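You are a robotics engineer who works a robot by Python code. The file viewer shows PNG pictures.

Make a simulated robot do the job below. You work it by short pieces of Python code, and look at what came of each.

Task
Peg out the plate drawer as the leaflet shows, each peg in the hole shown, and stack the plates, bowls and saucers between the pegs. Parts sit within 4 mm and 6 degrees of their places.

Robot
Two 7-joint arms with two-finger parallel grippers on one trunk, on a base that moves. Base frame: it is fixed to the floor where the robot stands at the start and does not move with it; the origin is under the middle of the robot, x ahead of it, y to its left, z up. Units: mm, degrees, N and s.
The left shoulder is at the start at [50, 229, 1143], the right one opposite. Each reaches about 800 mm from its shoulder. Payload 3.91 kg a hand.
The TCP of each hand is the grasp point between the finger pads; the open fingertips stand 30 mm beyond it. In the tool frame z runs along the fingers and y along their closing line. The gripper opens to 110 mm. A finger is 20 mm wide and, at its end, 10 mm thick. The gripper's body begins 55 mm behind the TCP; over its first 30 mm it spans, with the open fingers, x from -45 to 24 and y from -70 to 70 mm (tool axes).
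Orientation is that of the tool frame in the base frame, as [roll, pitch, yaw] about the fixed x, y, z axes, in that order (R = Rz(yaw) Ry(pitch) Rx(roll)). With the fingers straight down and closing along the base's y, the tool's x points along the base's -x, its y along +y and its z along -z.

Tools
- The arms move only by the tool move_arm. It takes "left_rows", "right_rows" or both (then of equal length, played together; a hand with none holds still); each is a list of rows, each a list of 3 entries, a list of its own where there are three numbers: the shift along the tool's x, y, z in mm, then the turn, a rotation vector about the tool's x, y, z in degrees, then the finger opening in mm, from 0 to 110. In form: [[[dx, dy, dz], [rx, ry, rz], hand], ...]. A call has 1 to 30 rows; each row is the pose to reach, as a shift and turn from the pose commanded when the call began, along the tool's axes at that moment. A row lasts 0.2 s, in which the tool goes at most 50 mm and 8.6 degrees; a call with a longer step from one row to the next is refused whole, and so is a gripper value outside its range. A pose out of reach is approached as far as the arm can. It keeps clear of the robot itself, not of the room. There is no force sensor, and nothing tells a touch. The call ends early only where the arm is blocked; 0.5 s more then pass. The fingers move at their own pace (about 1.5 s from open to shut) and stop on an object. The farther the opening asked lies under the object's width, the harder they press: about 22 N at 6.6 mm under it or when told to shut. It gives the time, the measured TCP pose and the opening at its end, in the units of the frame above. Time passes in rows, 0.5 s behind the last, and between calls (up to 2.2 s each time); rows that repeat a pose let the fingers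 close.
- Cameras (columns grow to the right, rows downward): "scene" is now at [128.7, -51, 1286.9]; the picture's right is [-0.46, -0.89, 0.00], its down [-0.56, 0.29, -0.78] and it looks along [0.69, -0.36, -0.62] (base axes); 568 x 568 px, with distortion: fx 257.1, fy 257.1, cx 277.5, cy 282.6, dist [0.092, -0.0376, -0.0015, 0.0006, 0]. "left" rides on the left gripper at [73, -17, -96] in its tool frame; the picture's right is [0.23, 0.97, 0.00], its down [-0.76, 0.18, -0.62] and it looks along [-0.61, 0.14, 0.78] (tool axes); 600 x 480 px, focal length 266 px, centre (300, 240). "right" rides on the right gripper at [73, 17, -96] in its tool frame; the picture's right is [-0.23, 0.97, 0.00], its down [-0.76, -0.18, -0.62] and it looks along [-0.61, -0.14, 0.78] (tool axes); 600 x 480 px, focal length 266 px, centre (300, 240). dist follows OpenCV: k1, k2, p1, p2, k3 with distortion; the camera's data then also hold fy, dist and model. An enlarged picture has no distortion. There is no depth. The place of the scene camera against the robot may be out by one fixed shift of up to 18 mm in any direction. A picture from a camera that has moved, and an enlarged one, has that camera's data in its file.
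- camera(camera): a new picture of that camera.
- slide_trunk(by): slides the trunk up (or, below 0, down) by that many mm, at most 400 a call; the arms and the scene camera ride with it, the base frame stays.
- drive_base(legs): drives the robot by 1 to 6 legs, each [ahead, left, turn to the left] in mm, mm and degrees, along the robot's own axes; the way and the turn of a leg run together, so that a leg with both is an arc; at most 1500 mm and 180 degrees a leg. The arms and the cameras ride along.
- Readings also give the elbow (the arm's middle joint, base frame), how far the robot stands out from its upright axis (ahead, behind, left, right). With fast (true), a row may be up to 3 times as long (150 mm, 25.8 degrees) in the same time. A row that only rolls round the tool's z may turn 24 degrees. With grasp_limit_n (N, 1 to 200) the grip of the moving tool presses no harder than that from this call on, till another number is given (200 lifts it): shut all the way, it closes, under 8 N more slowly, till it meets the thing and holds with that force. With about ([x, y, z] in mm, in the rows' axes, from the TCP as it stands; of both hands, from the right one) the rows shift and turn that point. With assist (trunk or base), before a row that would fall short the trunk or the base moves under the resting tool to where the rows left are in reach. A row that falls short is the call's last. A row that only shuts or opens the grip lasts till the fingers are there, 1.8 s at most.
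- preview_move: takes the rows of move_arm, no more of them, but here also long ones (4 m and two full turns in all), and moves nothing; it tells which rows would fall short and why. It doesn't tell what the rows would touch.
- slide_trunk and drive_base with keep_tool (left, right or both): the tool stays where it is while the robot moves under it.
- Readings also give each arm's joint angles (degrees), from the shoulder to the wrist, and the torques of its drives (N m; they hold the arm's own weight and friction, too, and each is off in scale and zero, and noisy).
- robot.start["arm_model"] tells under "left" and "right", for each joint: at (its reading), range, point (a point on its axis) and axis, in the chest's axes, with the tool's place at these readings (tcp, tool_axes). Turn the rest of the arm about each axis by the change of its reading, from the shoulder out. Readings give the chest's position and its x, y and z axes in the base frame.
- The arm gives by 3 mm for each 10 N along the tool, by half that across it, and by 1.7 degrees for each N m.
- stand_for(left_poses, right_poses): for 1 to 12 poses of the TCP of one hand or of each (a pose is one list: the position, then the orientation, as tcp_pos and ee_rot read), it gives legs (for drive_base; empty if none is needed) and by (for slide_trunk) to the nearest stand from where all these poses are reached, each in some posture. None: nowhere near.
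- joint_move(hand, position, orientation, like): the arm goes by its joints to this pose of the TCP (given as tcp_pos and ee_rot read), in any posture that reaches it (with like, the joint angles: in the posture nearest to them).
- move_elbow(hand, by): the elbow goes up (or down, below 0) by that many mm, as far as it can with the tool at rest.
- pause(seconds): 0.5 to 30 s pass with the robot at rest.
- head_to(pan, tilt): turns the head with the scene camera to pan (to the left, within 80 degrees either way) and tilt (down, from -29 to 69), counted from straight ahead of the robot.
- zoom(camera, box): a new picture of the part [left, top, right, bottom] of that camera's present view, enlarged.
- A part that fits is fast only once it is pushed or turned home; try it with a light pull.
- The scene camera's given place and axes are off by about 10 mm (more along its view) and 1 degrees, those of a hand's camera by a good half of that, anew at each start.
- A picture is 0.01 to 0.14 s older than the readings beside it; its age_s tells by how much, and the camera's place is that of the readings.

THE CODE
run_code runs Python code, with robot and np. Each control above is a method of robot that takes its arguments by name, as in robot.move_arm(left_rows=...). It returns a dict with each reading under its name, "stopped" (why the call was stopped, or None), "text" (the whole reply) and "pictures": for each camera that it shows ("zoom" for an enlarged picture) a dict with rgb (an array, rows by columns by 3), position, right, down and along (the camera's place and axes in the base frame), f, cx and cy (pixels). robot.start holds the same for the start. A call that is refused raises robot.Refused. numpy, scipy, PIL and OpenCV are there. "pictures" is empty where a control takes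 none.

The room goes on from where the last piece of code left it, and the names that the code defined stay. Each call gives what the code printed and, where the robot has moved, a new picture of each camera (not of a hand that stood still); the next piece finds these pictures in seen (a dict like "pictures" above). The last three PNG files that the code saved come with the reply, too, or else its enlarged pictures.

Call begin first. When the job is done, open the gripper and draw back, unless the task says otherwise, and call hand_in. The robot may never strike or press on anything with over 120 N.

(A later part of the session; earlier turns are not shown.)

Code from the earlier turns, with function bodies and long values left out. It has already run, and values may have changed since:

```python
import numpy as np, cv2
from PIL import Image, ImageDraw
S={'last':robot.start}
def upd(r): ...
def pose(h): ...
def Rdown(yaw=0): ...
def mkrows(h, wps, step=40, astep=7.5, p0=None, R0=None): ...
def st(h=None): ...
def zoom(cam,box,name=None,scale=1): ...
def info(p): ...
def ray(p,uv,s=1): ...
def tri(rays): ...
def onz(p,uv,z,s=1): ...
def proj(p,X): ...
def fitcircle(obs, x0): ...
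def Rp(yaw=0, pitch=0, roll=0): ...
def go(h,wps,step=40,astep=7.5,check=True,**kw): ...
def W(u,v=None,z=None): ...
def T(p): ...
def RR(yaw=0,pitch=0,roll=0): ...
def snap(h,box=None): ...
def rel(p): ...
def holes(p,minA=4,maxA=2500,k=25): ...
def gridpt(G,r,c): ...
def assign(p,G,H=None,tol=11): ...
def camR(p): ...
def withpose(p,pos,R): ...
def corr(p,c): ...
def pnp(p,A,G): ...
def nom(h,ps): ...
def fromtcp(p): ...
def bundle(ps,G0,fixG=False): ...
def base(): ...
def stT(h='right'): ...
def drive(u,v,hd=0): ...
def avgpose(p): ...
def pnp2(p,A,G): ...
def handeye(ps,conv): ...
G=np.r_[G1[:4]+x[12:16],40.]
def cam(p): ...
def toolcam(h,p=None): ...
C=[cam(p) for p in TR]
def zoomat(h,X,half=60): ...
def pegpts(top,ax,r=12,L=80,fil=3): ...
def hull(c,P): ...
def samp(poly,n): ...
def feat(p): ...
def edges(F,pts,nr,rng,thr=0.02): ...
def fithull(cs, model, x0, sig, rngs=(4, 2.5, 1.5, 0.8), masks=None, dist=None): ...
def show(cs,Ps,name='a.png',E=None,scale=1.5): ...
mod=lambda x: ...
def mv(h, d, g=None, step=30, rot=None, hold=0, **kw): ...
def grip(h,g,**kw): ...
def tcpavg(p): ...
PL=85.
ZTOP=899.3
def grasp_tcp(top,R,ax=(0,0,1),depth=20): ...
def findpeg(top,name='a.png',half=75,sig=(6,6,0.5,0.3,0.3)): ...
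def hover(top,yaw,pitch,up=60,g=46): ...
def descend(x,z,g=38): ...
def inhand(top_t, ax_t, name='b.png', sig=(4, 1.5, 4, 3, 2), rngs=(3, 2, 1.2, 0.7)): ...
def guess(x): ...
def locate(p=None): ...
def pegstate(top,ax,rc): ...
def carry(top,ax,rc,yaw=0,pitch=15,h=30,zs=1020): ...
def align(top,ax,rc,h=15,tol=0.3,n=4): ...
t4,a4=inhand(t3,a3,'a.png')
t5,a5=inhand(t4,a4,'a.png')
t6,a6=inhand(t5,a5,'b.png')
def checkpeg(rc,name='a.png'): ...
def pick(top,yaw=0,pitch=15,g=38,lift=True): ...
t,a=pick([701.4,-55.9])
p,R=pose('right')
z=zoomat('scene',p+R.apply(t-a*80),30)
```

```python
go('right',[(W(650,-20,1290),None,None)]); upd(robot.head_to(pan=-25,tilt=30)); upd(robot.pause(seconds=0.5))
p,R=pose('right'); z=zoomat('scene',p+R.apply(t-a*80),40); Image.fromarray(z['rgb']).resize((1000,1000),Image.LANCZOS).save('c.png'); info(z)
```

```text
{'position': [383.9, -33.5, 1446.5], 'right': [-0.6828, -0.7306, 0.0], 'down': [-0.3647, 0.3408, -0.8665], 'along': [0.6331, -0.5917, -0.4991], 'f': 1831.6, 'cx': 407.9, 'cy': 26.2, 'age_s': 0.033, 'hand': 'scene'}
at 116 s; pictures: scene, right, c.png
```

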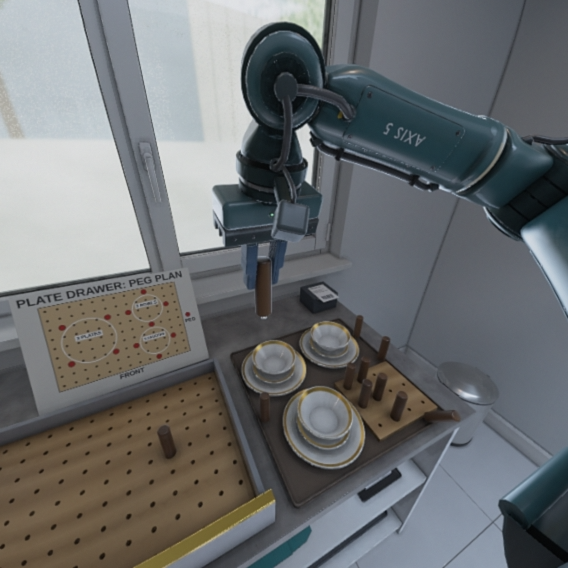

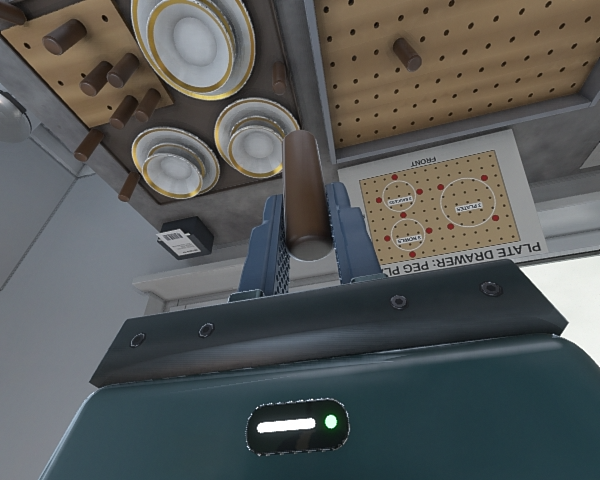

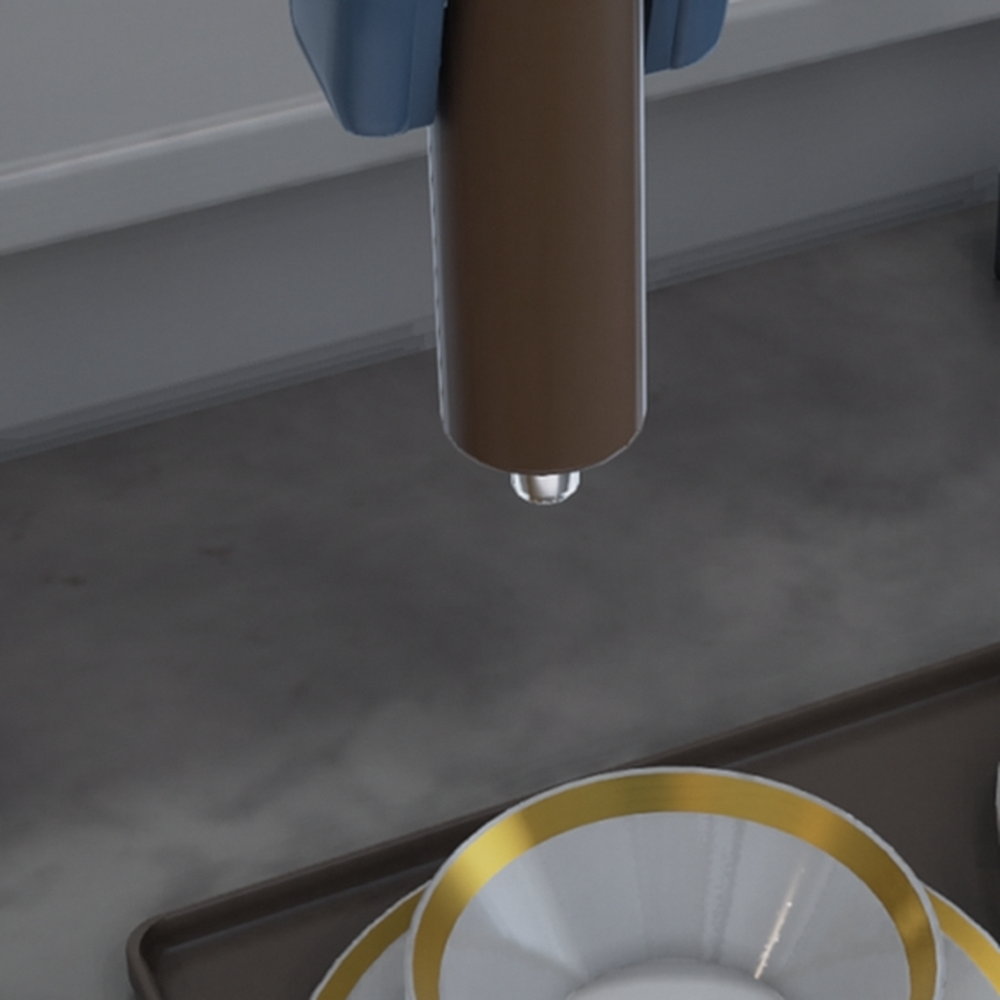

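```python
DONE={(4,9):None}
AIM=np.array([0.5,0.15])
def align(top,ax,rc,h=15,tol=0.35,n=5):
    for i in range(n):
        d,a=pegstate(top,ax,rc); e=d[:2]-AIM
        if np.hypot(*e)<tol and abs(d[2]-h)<1.2: break
        mv('right',[-e[0],-e[1],h-d[2]],step=8,hold=1)
    else: d,a=pegstate(top,ax,rc)
    return d
def insert(t,a,rc):
    t,a=inhand(t,a,'a.png')
    d,ax=pegstate(t,a,rc)
    if np.hypot(*ax[:2])>0.015:
        mv('right',[0,0,0],rot=np.degrees(np.cross(ax,[0,0,1])),hold=1)
    d=align(t,a,rc,h=15); assert np.hypot(*(d[:2]-AIM))<0.9
    mv('right',[0,0,6.5-d[2]],step=3,hold=1); d,_=pegstate(t,a,rc)
    t2,a2=inhand(t,a,None); d,_=pegstate(t2,a2,rc)
    assert d[2]<8.2,'pin did not enter'
    mv('right',[0,0,-4.5-d[2]],step=3,hold=1)
    t2,a2=inhand(t,a,None); d,_=pegstate(t2,a2,rc)
    assert d[2]<0.8,'not seated'
    mv('right',[0,0,2],hold=0)
    grip('right',38); mv('right',[0,0,60],step=20)
    DONE[rc]=checkpeg(rc,'b.png')
def place(t,a,rc,yaw=0,pitch=15):
    carry(t,a,rc,yaw,pitch); insert(t,a,rc)
upd(robot.head_to(pan=-5,tilt=45))
place(t,a,(2,11))
```

```text
right T [837.41  81.97 922.4 ] zax [ 0.25  0.   -0.97] yax [0.01 1.   0.01] w 23.2 q [74.7, 7.2, -98.1, 54.1, -108.5, 64.0, -126.9] base (array([239.77, 134.77]), -0.5) chest z 1280.4 None
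inhand top [-4.17  0.25 -8.69] ax [-0.2644, 0.0016, -0.9644] bottom [18.31  0.11 73.29] q 1.0 85
pin-hole [1.03 0.03] body above board 26.25 tilt [ 1.19 -0.09] pnp 0.07 20 vs reading [-0.23  0.29 -0.37]
pin-hole [ 1.9  -0.16] body above board 28.83 tilt [0.18 0.04] pnp 0.09 21 vs reading [ 0.7  -0.69 -0.28]
pin-hole [1.68 0.65] body above board 15.62 tilt [0.2  0.02] pnp 0.08 20 vs reading [ 0.13 -0.37 -0.13]
pin-hole [-0.34 -0.23] body above board 15.44 tilt [0.22 0.  ] pnp 0.08 20 vs reading [ 0.53 -0.22 -0.15]
pin-hole [ 0.84 -0.73] body above board 14.31 tilt [0.24 0.03] pnp 0.09 20 vs reading [ 0.17 -1.39 -0.43]
pin-hole [0.43 0.37] body above board 16.01 tilt [0.22 0.05] pnp 0.08 20 vs reading [ 0.49 -0.08 -0.27]
pin-hole [0.99 0.43] body above board 8.56 tilt [0.06 0.09] pnp 0.09 18 vs reading [ 0.22 -0.58  0.46]
inhand top [-4.57  0.25 -8.42] ax [-0.2684, 0.0018, -0.9633] bottom [18.24  0.09 73.46] q 1.0 85
pin-hole [1.05 0.42] body above board 8.42 tilt [0.3 0.1] pnp 0.09 18 vs reading [ 0.21 -0.58  0.47]
Traceback (most recent call last):
  File "code31", line 29, in <module>
    place(t,a,(2,11))
    ~~~~~^^^^^^^^^^^^
  File "code31", line 27, in place
    carry(t,a,rc,yaw,pitch); insert(t,a,rc)
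                             ~~~~~~^^^^^^^^
  File "code31", line 19, in insert
    assert d[2]<8.2,'pin did not enter'
           ^^^^^^^^
AssertionError: pin did not enter
at 127 s; pictures: scene, right, a.png
```

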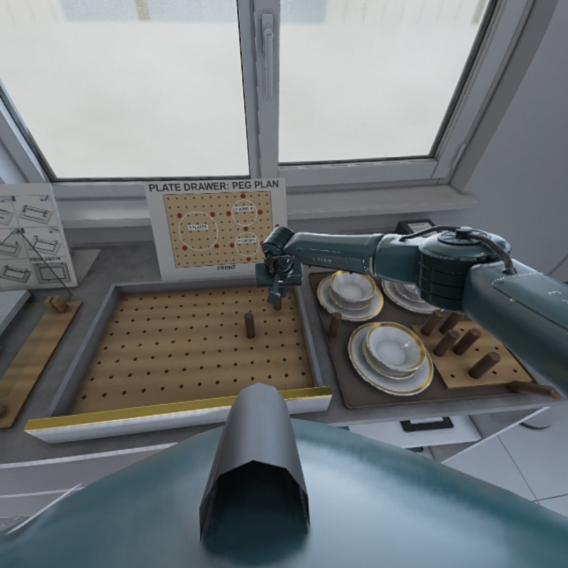

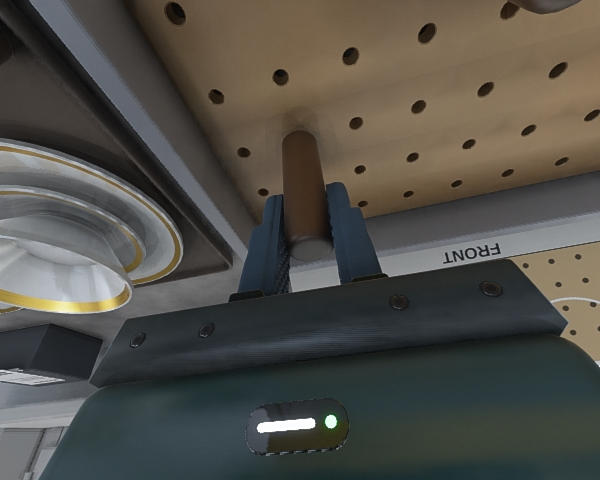

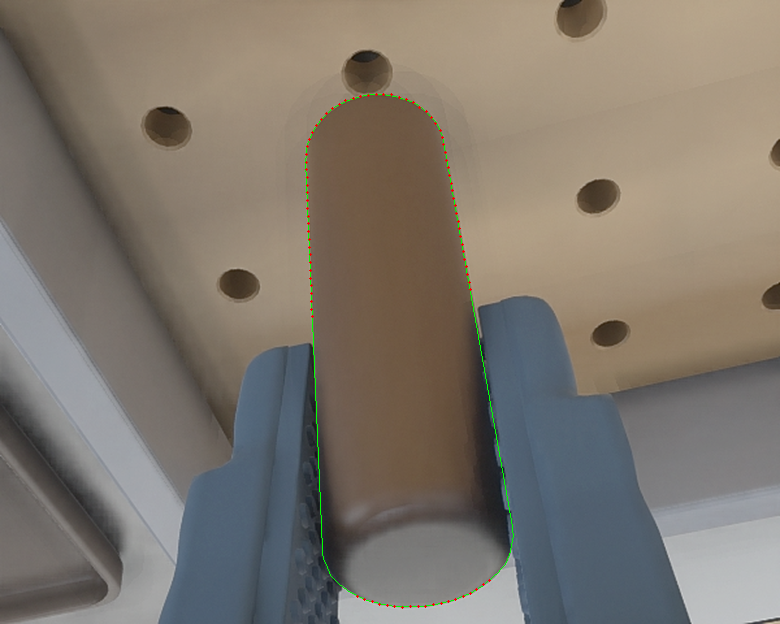

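```python
def finish(t,a,rc):
    t2,a2=inhand(t,a,None); d,_=pegstate(t2,a2,rc)
    mv('right',[0,0,4-d[2]],step=3,hold=1)
    t2,a2=inhand(t2,a2,None); d,_=pegstate(t2,a2,rc)
    assert d[2]<7,'pin did not enter'
    mv('right',[0,0,-5-d[2]],step=3,hold=1)
    t2,a2=inhand(t2,a2,None); d,_=pegstate(t2,a2,rc)
    assert d[2]<0.8,'not seated'
    mv('right',[0,0,2],hold=0)
    grip('right',38); mv('right',[0,0,60],step=20)
    DONE[rc]=checkpeg(rc,'b.png')
def insert(t,a,rc):
    t,a=inhand(t,a,'a.png')
    d,ax=pegstate(t,a,rc)
    if np.hypot(*ax[:2])>0.02:
        mv('right',[0,0,0],rot=np.degrees(np.cross(ax,[0,0,1])),hold=1)
    d=align(t,a,rc,h=15,tol=0.55,n=6); assert np.hypot(*(d[:2]-AIM))<1.0
    finish(t,a,rc)
t,a=inhand(t,a,None)
finish(t,a,(2,11))
```

```text
inhand top [-4.36  0.28 -8.61] ax [-0.2662, 0.002, -0.9639] bottom [18.26  0.1  73.32] q 1.0 85
inhand top [-4.56  0.27 -8.44] ax [-0.2683, 0.002, -0.9633] bottom [18.25  0.09 73.44] q 1.0 85
pin-hole [1.04 0.42] body above board 8.43 tilt [0.29 0.11] pnp 0.09 18 vs reading [ 0.22 -0.58  0.47]
inhand top [-4.62  0.28 -8.23] ax [-0.2687, 0.0024, -0.9632] bottom [18.21  0.08 73.65] q 1.0 85
pin-hole [1.25 0.16] body above board 1.18 tilt [0.51 0.06] pnp 0.11 18 vs reading [ 0.36 -0.41  0.07]
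inhand top [-4.87  0.16 -8.19] ax [-0.2736, 0.0005, -0.9618] bottom [18.39  0.12 73.57] q 1.0 85
pin-hole [1.04 0.24] body above board -1.48 tilt [ 0.82 -0.02] pnp 0.1 18 vs reading [ 0.63 -0.2  -0.1 ]
placed (2, 11) bottom offset [ 1.39  0.3  -2.39] lean deg [ 0.37 -0.04] q 1.0
at 130 s; pictures: scene, right, b.png
```

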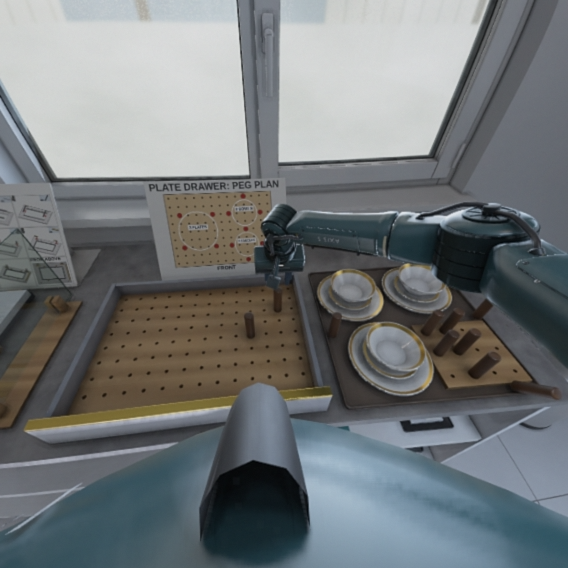

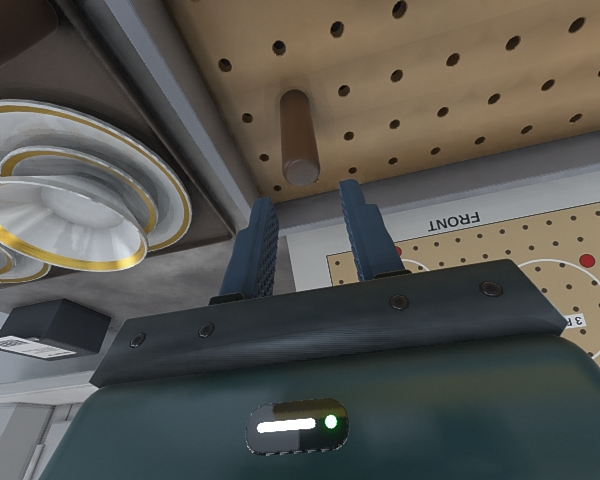

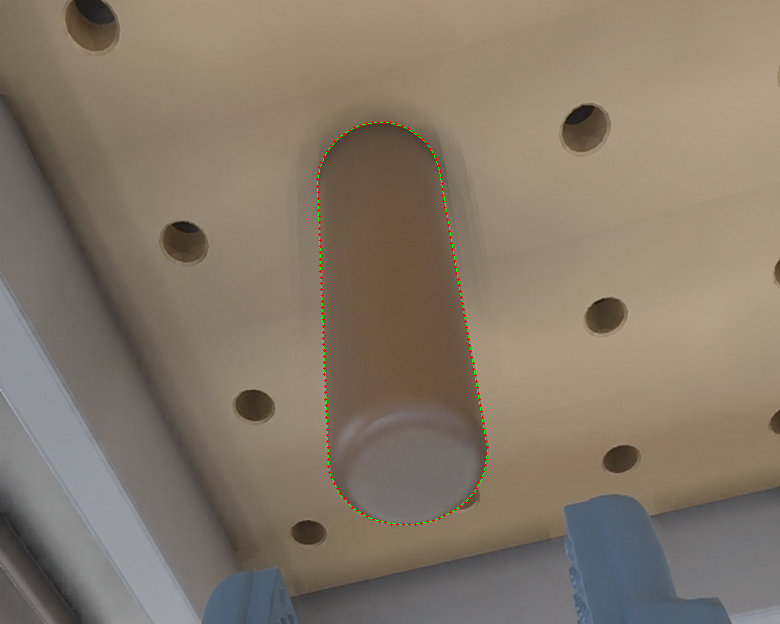

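```python
AIM=np.array([0.9,0.25])
t,a=pick([741.6,-55.5])
place(t,a,(6,11))
```

```text
right T [739.25 -55.58 949.6 ] zax [ 0.26  0.   -0.97] yax [-0.  1.  0.] w 45.7 q [78.3, 41.4, -101.3, 97.8, -115.7, 65.0, -116.7] base (array([239.77, 134.77]), -0.5) chest z 1279.7 None
peg [742.78 -56.55 897.94   0.21  -0.33] q 0.96
d [  0.6   -0.75 -60.61]
right T [739.45 -58.24 888.3 ] zax [ 0.26  0.   -0.97] yax [-0.  1.  0.] w 37.9 q [72.0, 38.4, -103.3, 91.0, -120.4, 58.7, -116.5] base (array([239.77, 134.77]), -0.5) chest z 1279.7 None
inhand top [-5.46  1.06 -9.67] ax [-0.2657, 0.0014, -0.964] bottom [17.13  0.95 72.27] q 0.97 159
grip 22.9
inhand top [-6.86 -0.15 -8.34] ax [-0.2826, -0.0057, -0.9592] bottom [17.16  0.33 73.19] q 0.99 84
right T [671.68  78.76 926.2 ] zax [ 0.28 -0.   -0.96] yax [-0.  1. -0.] w 22.9 q [74.3, 23.3, -104.1, 102.8, -126.5, 72.9, -91.8] base (array([239.77, 134.77]), -0.5) chest z 1281.8 None
inhand top [-6.44  0.12 -8.86] ax [-0.2798, -0.0027, -0.96] bottom [17.34  0.35 72.74] q 1.0 84
pin-hole [ 0.2  -2.02] body above board 31.82 tilt [-0.25  0.01] pnp 0.07 35 vs reading [ 0.83 -0.45 -0.24]
pin-hole [ 0.22 -2.02] body above board 31.80 tilt [-0.25  0.  ] pnp 0.08 36 vs reading [ 0.85 -0.45 -0.26]
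pin-hole [1.61 1.24] body above board 15.19 tilt [-0.21 -0.01] pnp 0.1 38 vs reading [0.28 0.3  0.03]
pin-hole [0.59 0.34] body above board 14.16 tilt [-0.24 -0.03] pnp 0.1 35 vs reading [ 0.95 -0.21 -0.36]
inhand top [-6.45  0.16 -8.85] ax [-0.2796, -0.002, -0.9601] bottom [17.32  0.33 72.76] q 0.95 83
pin-hole [0.62 0.31] body above board 14.15 tilt [-0.25  0.01] pnp 0.1 35 vs reading [ 0.95 -0.21 -0.36]
inhand top [-6.41  0.12 -8.9 ] ax [-0.2778, -0.0021, -0.9606] bottom [17.2   0.31 72.75] q 0.98 84
pin-hole [1.31 0.31] body above board 4.44 tilt [-0.7   0.16] pnp 0.1 31 vs reading [0.28 0.14 0.39]
inhand top [-6.57  0.16 -8.71] ax [-0.2792, -0.0007, -0.9602] bottom [17.17  0.22 72.9 ] q 1.0 83
pin-hole [1.23 0.24] body above board -1.09 tilt [-0.61  0.21] pnp 0.13 31 vs reading [-0.27 -0.08  0.82]
placed (6, 11) bottom offset [ 1.62  0.3  -2.42] lean deg [ 0.41 -0.02] q 1.0
at 146 s; pictures: scene, right, a.png, b.png
```

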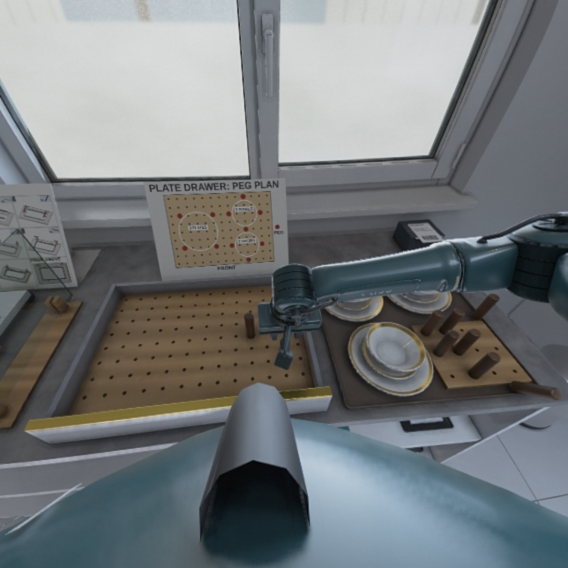

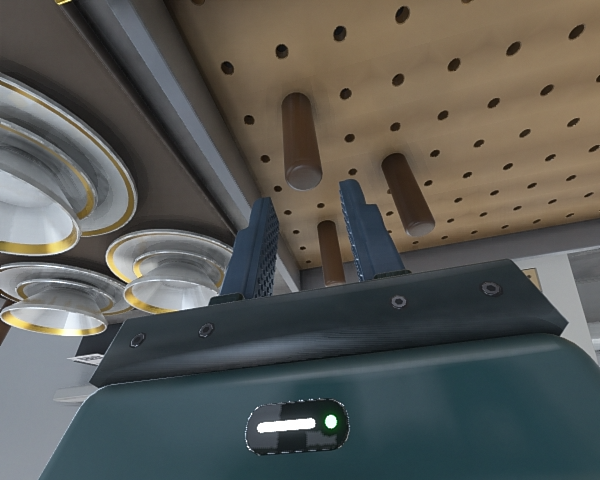

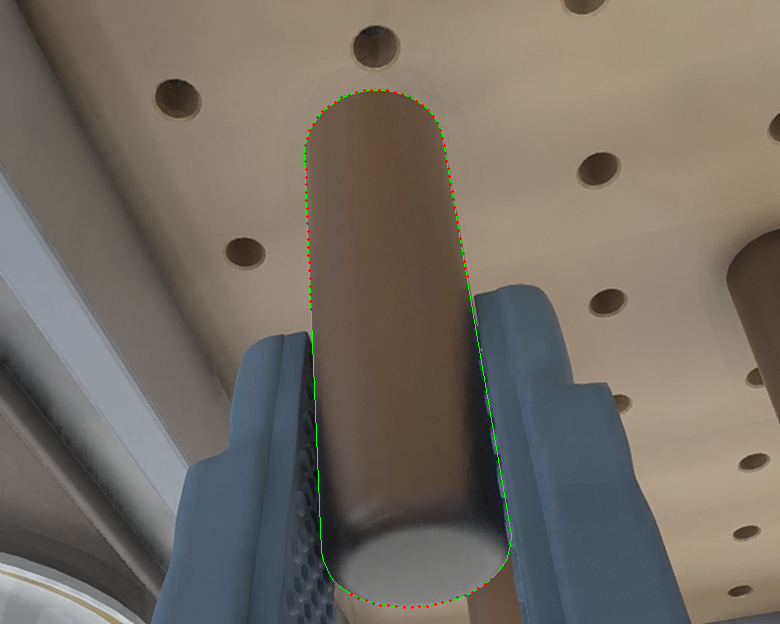

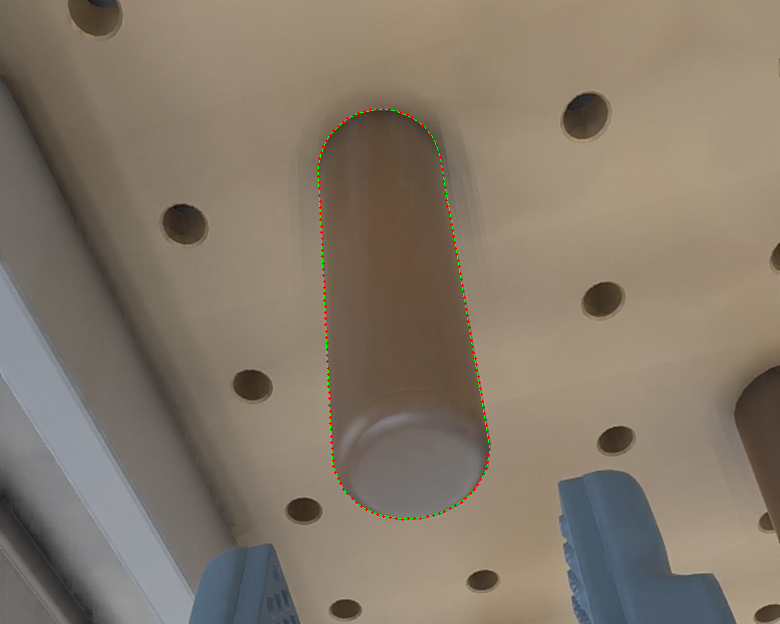

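```python
t,a=pick([609.3,-355.2])
place(t,a,(6,7))
```

```text
right T [ 611.06 -354.8   948.7 ] zax [ 0.26 -0.   -0.96] yax [-0.  1. -0.] w 46.0 q [77.0, 90.4, -105.2, 104.4, -102.9, 48.0, -162.0] base (array([239.77, 134.77]), -0.5) chest z 1279.9 None
peg [ 610.18 -354.74  900.47    0.08    0.01] q 0.96
d [ -3.9    0.54 -57.31]
right T [ 607.54 -353.92  892.7 ] zax [ 0.26 -0.   -0.97] yax [-0.  1. -0.] w 37.9 q [70.6, 84.9, -108.6, 98.7, -105.5, 38.7, -159.2] base (array([239.77, 134.77]), -0.5) chest z 1279.9 None
inhand top [-5.15  0.18 -8.57] ax [-0.2579, 0.0014, -0.9662] bottom [16.77  0.06 73.56] q 0.99 160
grip 22.8
inhand top [-6.19  0.37 -7.98] ax [-0.2674, 0.005, -0.9636] bottom [16.54 -0.06 73.93] q 0.93 83
right T [674.35 238.79 926.8 ] zax [ 0.27  0.01 -0.96] yax [0.   1.   0.01] w 22.8 q [71.7, -4.9, -100.8, 77.3, -122.3, 76.0, -91.1] base (array([239.77, 134.77]), -0.5) chest z 1280.2 None
inhand top [-5.7   0.34 -8.11] ax [-0.2626, 0.0028, -0.9649] bottom [16.63  0.11 73.91] q 1.0 84
pin-hole [ 4.62 -1.62] body above board 31.90 tilt [-0.5  -0.48] pnp 0.1 54 vs reading [ 0.04 -0.77  0.17]
pin-hole [ 4.62 -1.62] body above board 31.89 tilt [-0.51 -0.48] pnp 0.1 54 vs reading [ 0.04 -0.77  0.17]
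pin-hole [-0.56 -0.2 ] body above board 13.47 tilt [-0.52 -0.43] pnp 0.09 54 vs reading [-0.53 -0.76 -0.11]
pin-hole [0.42 0.68] body above board 15.44 tilt [-0.49 -0.45] pnp 0.09 54 vs reading [ 0.3  -0.6  -0.25]
pin-hole [0.42 0.78] body above board 15.52 tilt [-0.5  -0.47] pnp 0.11 55 vs reading [ 0.34 -0.62 -0.24]
pin-hole [ 0.38 -0.27] body above board 14.40 tilt [-0.5  -0.46] pnp 0.12 55 vs reading [ 0.33 -0.18  0.3 ]
pin-hole [1.61 0.63] body above board 15.46 tilt [-0.47 -0.46] pnp 0.09 55 vs reading [-0.29 -0.58 -0.16]
pin-hole [1.76 0.67] body above board 14.41 tilt [-0.52 -0.47] pnp 0.09 55 vs reading [ 0.51 -0.55 -0.32]
inhand top [-5.69  0.32 -8.12] ax [-0.2623, 0.0023, -0.965] bottom [16.6   0.13 73.9 ] q 0.94 84
pin-hole [1.79 0.69] body above board 14.41 tilt [-0.54 -0.5 ] pnp 0.09 55 vs reading [ 0.51 -0.55 -0.32]
inhand top [-5.85  0.25 -8.07] ax [-0.263, 0.0012, -0.9648] bottom [16.5   0.15 73.94] q 1.0 84
pin-hole [1.19 0.39] body above board 4.57 tilt [-0.51 -0.55] pnp 0.1 49 vs reading [-0.53 -0.3  -0.47]
inhand top [-6.36  0.25 -7.79] ax [-0.2771, 0.003, -0.9608] bottom [17.2  -0.01 73.88] q 1.0 83
pin-hole [1.12 0.27] body above board -1.08 tilt [ 0.28 -0.36] pnp 0.11 50 vs reading [-0.41  0.29 -1.24]
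placed (6, 7) bottom offset [ 1.24  0.27 -1.71] lean deg [0.09 0.02] q 1.0
at 168 s; pictures: scene, right, a.png, b.png
```

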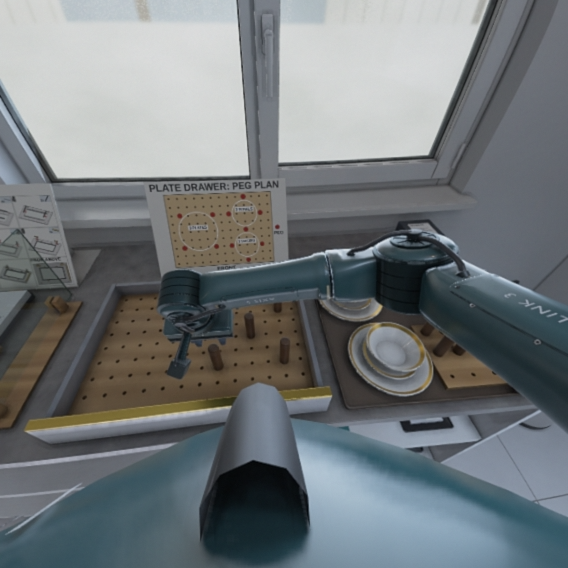

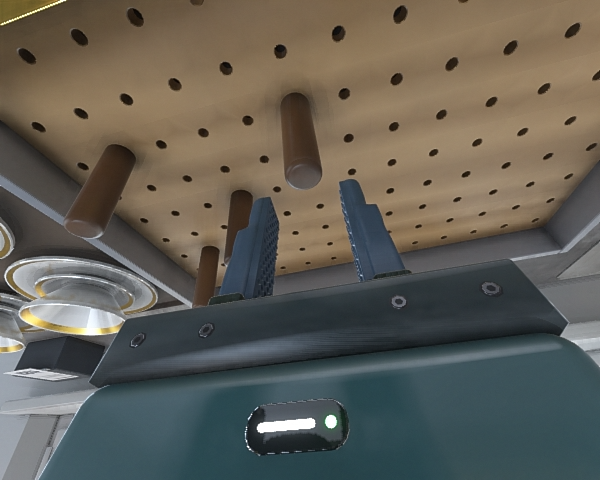

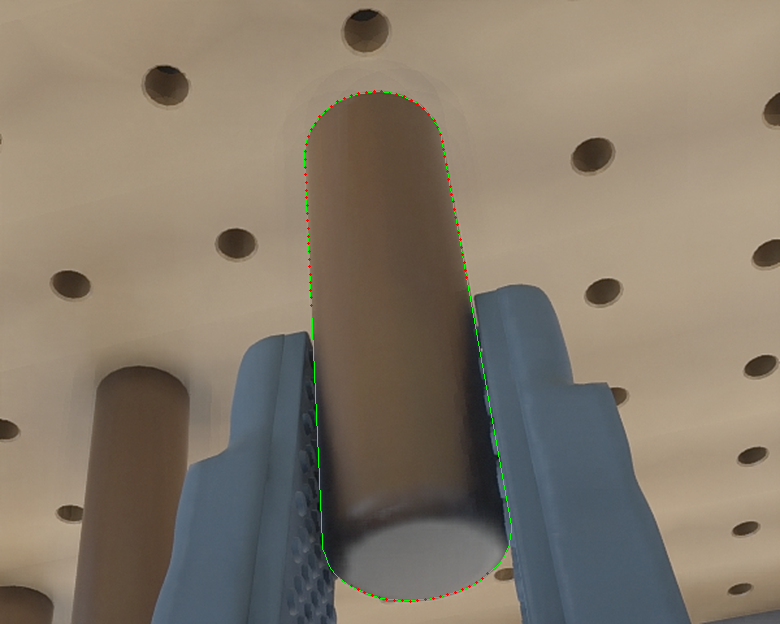

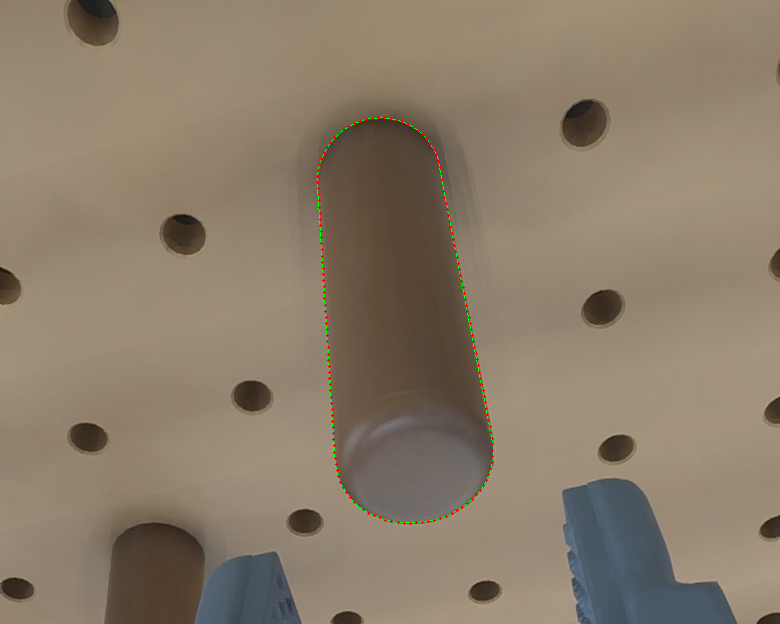

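```python
import io,contextlib
def quiet(f,*a,**k):
    b=io.StringIO()
    try:
        with contextlib.redirect_stdout(b): r=f(*a,**k)
    except Exception:
        print(b.getvalue()); raise
    L=b.getvalue().strip().split('\n'); print('\n'.join([l for l in L[:-3] if 'STOP' in l or 'grip' in l]+L[-3:])); return r
t,a=quiet(pick,[669.3,-304.6])
drive(238,420)
quiet(place,t,a,(2,7))
```

```text
recentre [ 2.36 -2.65  0.  ]
grip 23.2
inhand top [ -3.24   0.55 -10.39] ax [-0.2502, 0.001, -0.9682] bottom [18.02  0.46 71.91] q 0.92 83
base (array([238.59, 419.76]), -0.8000000000000007)
inhand top [-4.73  0.37 -8.95] ax [-0.2669, 0.0016, -0.9637] bottom [17.95  0.24 72.97] q 1.0 85
pin-hole [ 1.41 -0.22] body above board -0.85 tilt [1.22 0.12] pnp 0.09 28 vs reading [ 0.04 -0.37  0.17]
placed (2, 7) bottom offset [ 1.59 -0.15 -1.52] lean deg [0.03 0.05] q 1.0
at 189 s; pictures: scene, right, left, a.png, b.png
```

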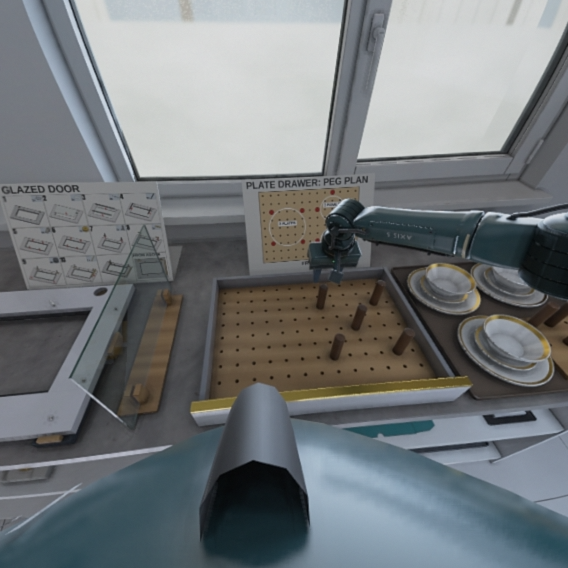

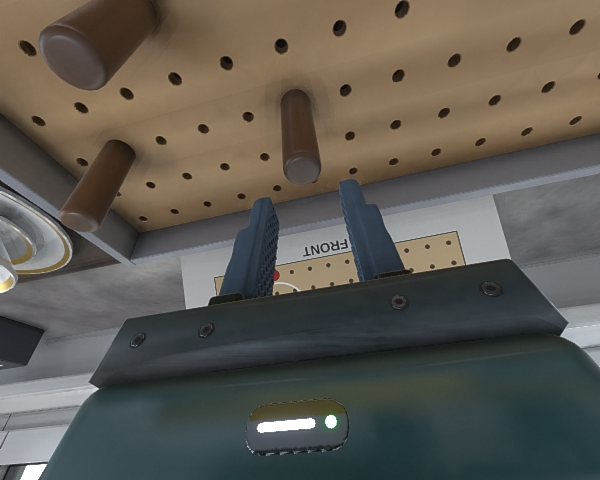

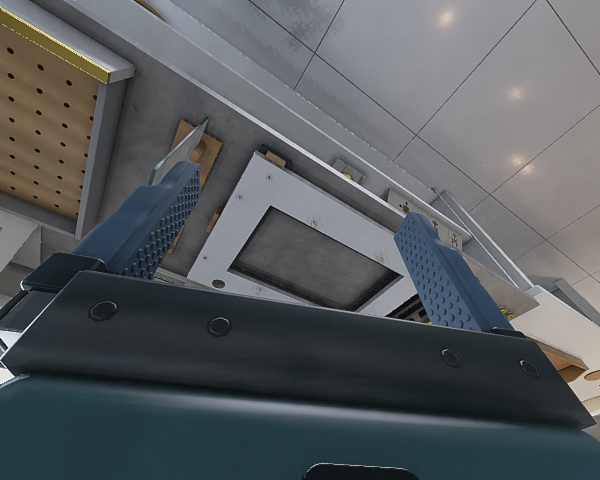

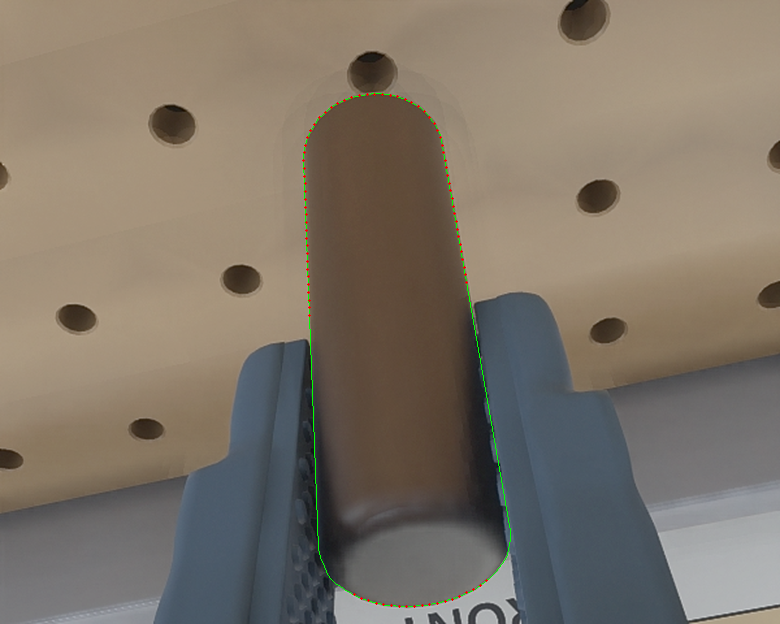

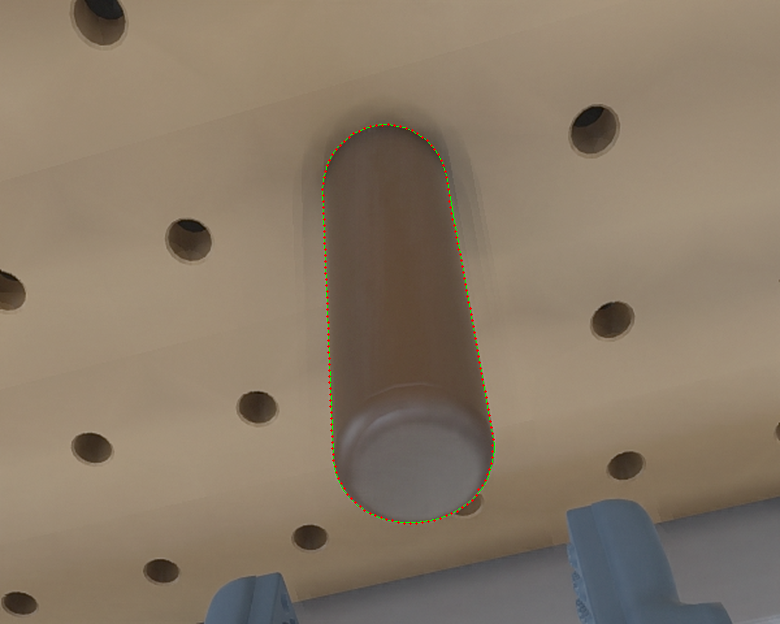

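```python
def ready(z=1025,u=680,dv=-230):
    p=T(pose('right')[0]); b,_=base()
    go('right',[(W(p[0],p[1],max(z,p[2])),None,None),(W(u,b[1]+dv,z),None,None)])
ready(); drive(238,-40)
t,a=quiet(pick,[669.8,-354.8]); drive(238,480)
quiet(place,t,a,(2,5))
ready(); drive(238,-40)
t,a=quiet(pick,[729.8,-303.8]); drive(238,600)
quiet(place,t,a,(2,1))
```

```text
base (array([242.26, -41.03]), -0.8000000000000007)
inhand top [-4.45  0.77 -9.32] ax [-0.2577, 0.0017, -0.9662] bottom [17.46  0.62 72.8 ] q 0.98 160
grip 23.0
inhand top [-5.75  0.33 -8.05] ax [-0.2677, 0.0002, -0.9635] bottom [17.01  0.32 73.85] q 0.92 84
base (array([229.23, 467.02]), -0.10000000000000142)
inhand top [-5.61  0.24 -8.28] ax [-0.2698, -0.001, -0.9629] bottom [17.32  0.33 73.57] q 1.0 85
pin-hole [ 1.29 -0.19] body above board -0.86 tilt [ 0.11 -0.2 ] pnp 0.13 36 vs reading [-0.29 -0.54 -0.57]
placed (2, 5) bottom offset [ 1.47 -0.22 -1.43] lean deg [0.11 0.01] q 1.0
base (array([237.8 , -44.53]), -0.20000000000000284)
recentre [-0.35 -2.44  0.  ]
grip 22.9
inhand top [-4.23  0.01 -8.33] ax [-0.2769, -0.0039, -0.9609] bottom [19.31  0.34 73.34] q 0.92 86
base (array([235.86, 601.03]), 0.3999999999999986)
inhand top [-2.85  0.28 -9.76] ax [-0.264, -0.0011, -0.9645] bottom [19.59  0.37 72.22] q 0.99 86
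pin-hole [0.82 0.22] body above board -0.36 tilt [-0.59  0.09] pnp 0.12 23 vs reading [ 0.01 -0.7   0.32]
placed (2, 1) bottom offset [ 1.    0.24 -1.26] lean deg [ 0.05 -0.02] q 1.0
at 249 s; pictures: scene, right, left, a.png, b.png
```

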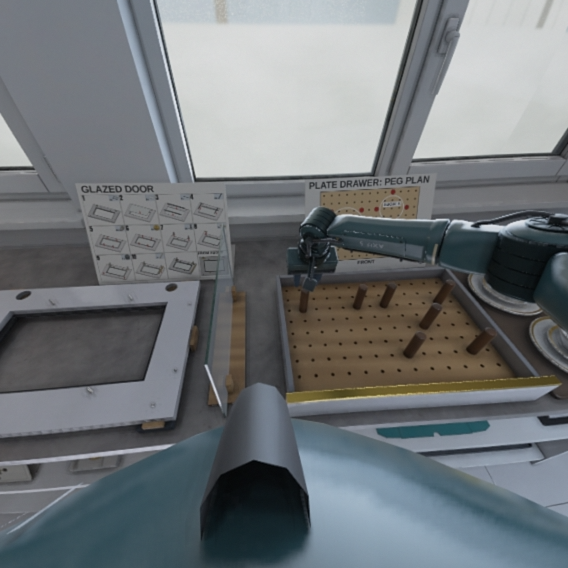

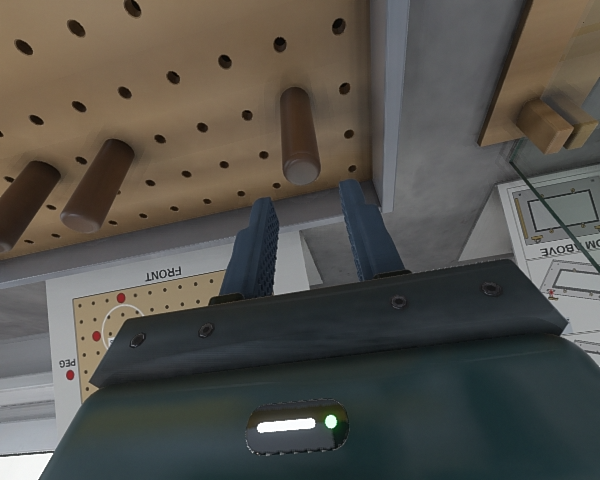

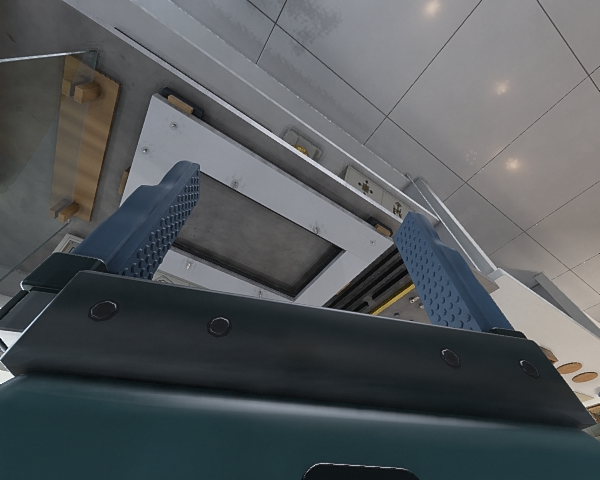

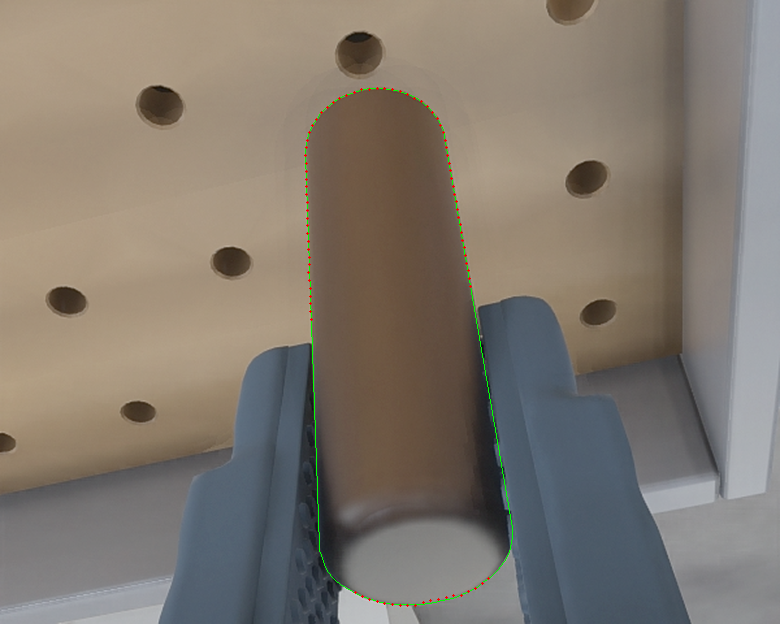

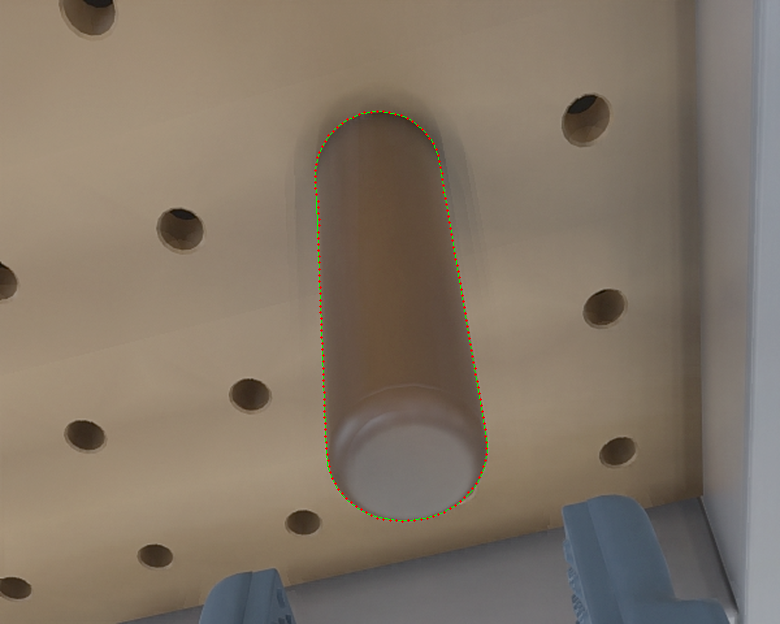

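```python
print('corner',T(onz(C[0],(320,467),0,2)),T(onz(C[2],(270,458),0,2)),'wall',T(onz(C[0],(2,35),0,2)))
ready(); drive(238,-60)
t,a=quiet(pick,[730.2,-353.8]); drive(238,560)
quiet(place,t,a,(6,1))
ready(); drive(238,-130)
```

```text
corner [ 1242.37 -1375.36     0.  ] [ 1247.54 -1370.91     0.  ] wall [  245.29 -1395.61     0.  ]
base (array([233.18, -68.92]), -0.20000000000000284)
inhand top [ -3.21   0.53 -12.24] ax [-0.2673, 0.0001, -0.9636] bottom [19.51  0.52 69.66] q 0.91 160
grip 23.2
inhand top [ -4.52   0.01 -11.47] ax [-0.2765, -0.0045, -0.961] bottom [18.98  0.39 70.22] q 0.92 83
base (array([240.87, 554.61]), -0.40000000000000213)
inhand top [ -3.62   0.37 -12.66] ax [-0.2763, 0.0011, -0.9611] bottom [19.86  0.28 69.03] q 1.0 83
pin-hole [1.05 0.44] body above board -0.42 tilt [0.21 0.32] pnp 0.08 43 vs reading [-0.28 -0.27  0.18]
placed (6, 1) bottom offset [ 1.26  0.48 -1.06] lean deg [ 0.01 -0.  ] q 1.0
base (array([ 235.44, -143.35]), -0.9000000000000021)
at 287 s; pictures: scene, right, left, a.png, b.png
```

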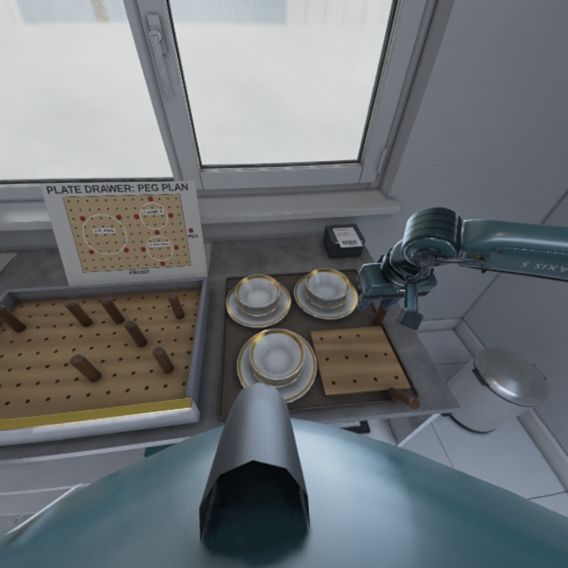

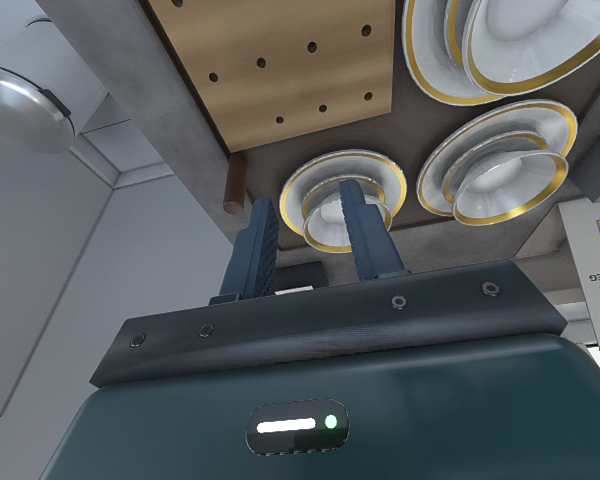

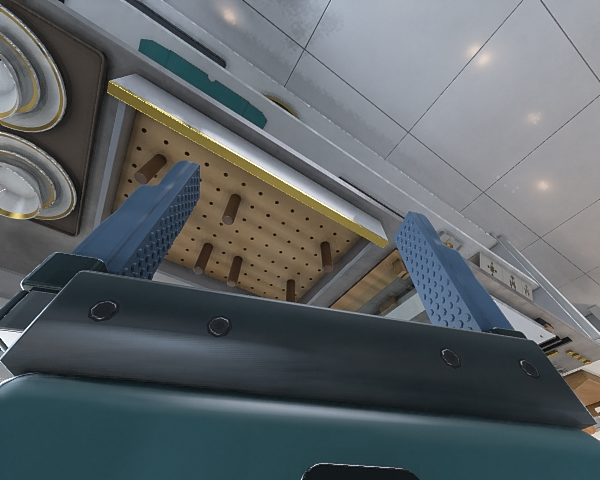

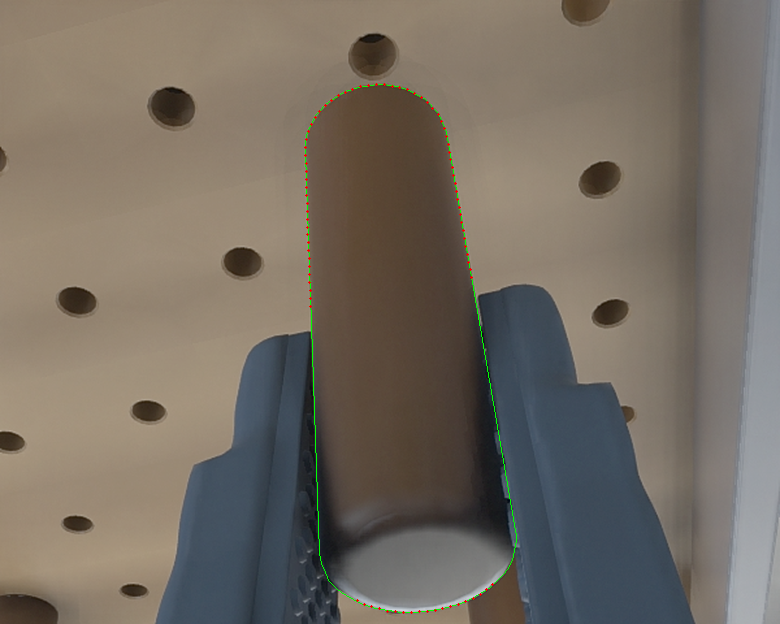

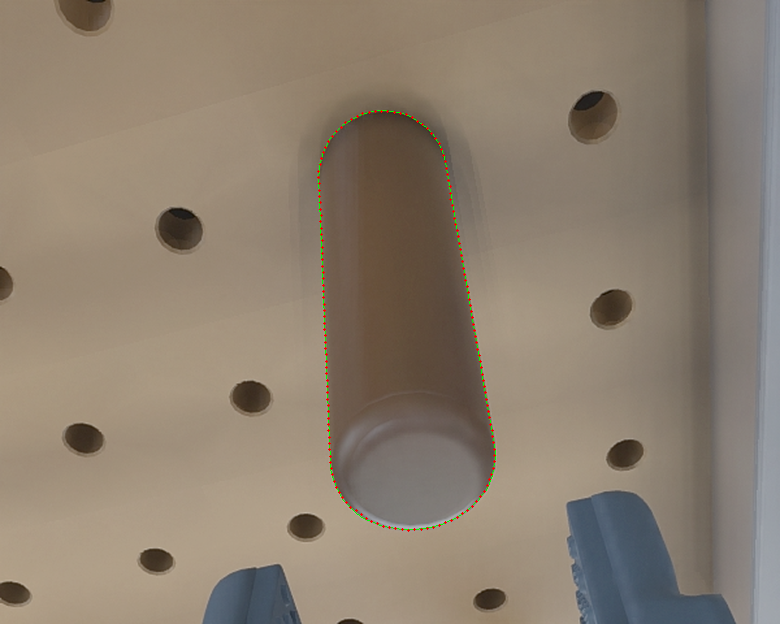

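```python
c=cam(snap('right')); X,e=tri([ray(c,(233,208)),ray(C[0],(544,476),2)]); print(T(X),e, T(onz(c,(233,208),898)))
top=T(onz(c,(233,208),898))
t,a=quiet(pick,top[:2])
```

```text
[ 763.95 -468.03  905.15] [1.0, 1.0] [ 771.77 -471.25  898.  ]
recentre [-0.02  1.54  0.  ]
grip 22.8
inhand top [-5.68  0.26 -9.92] ax [-0.2803, 0.0029, -0.9599] bottom [18.15  0.01 71.67] q 0.95 83
at 295 s; pictures: scene, right, a.png, b.png
```

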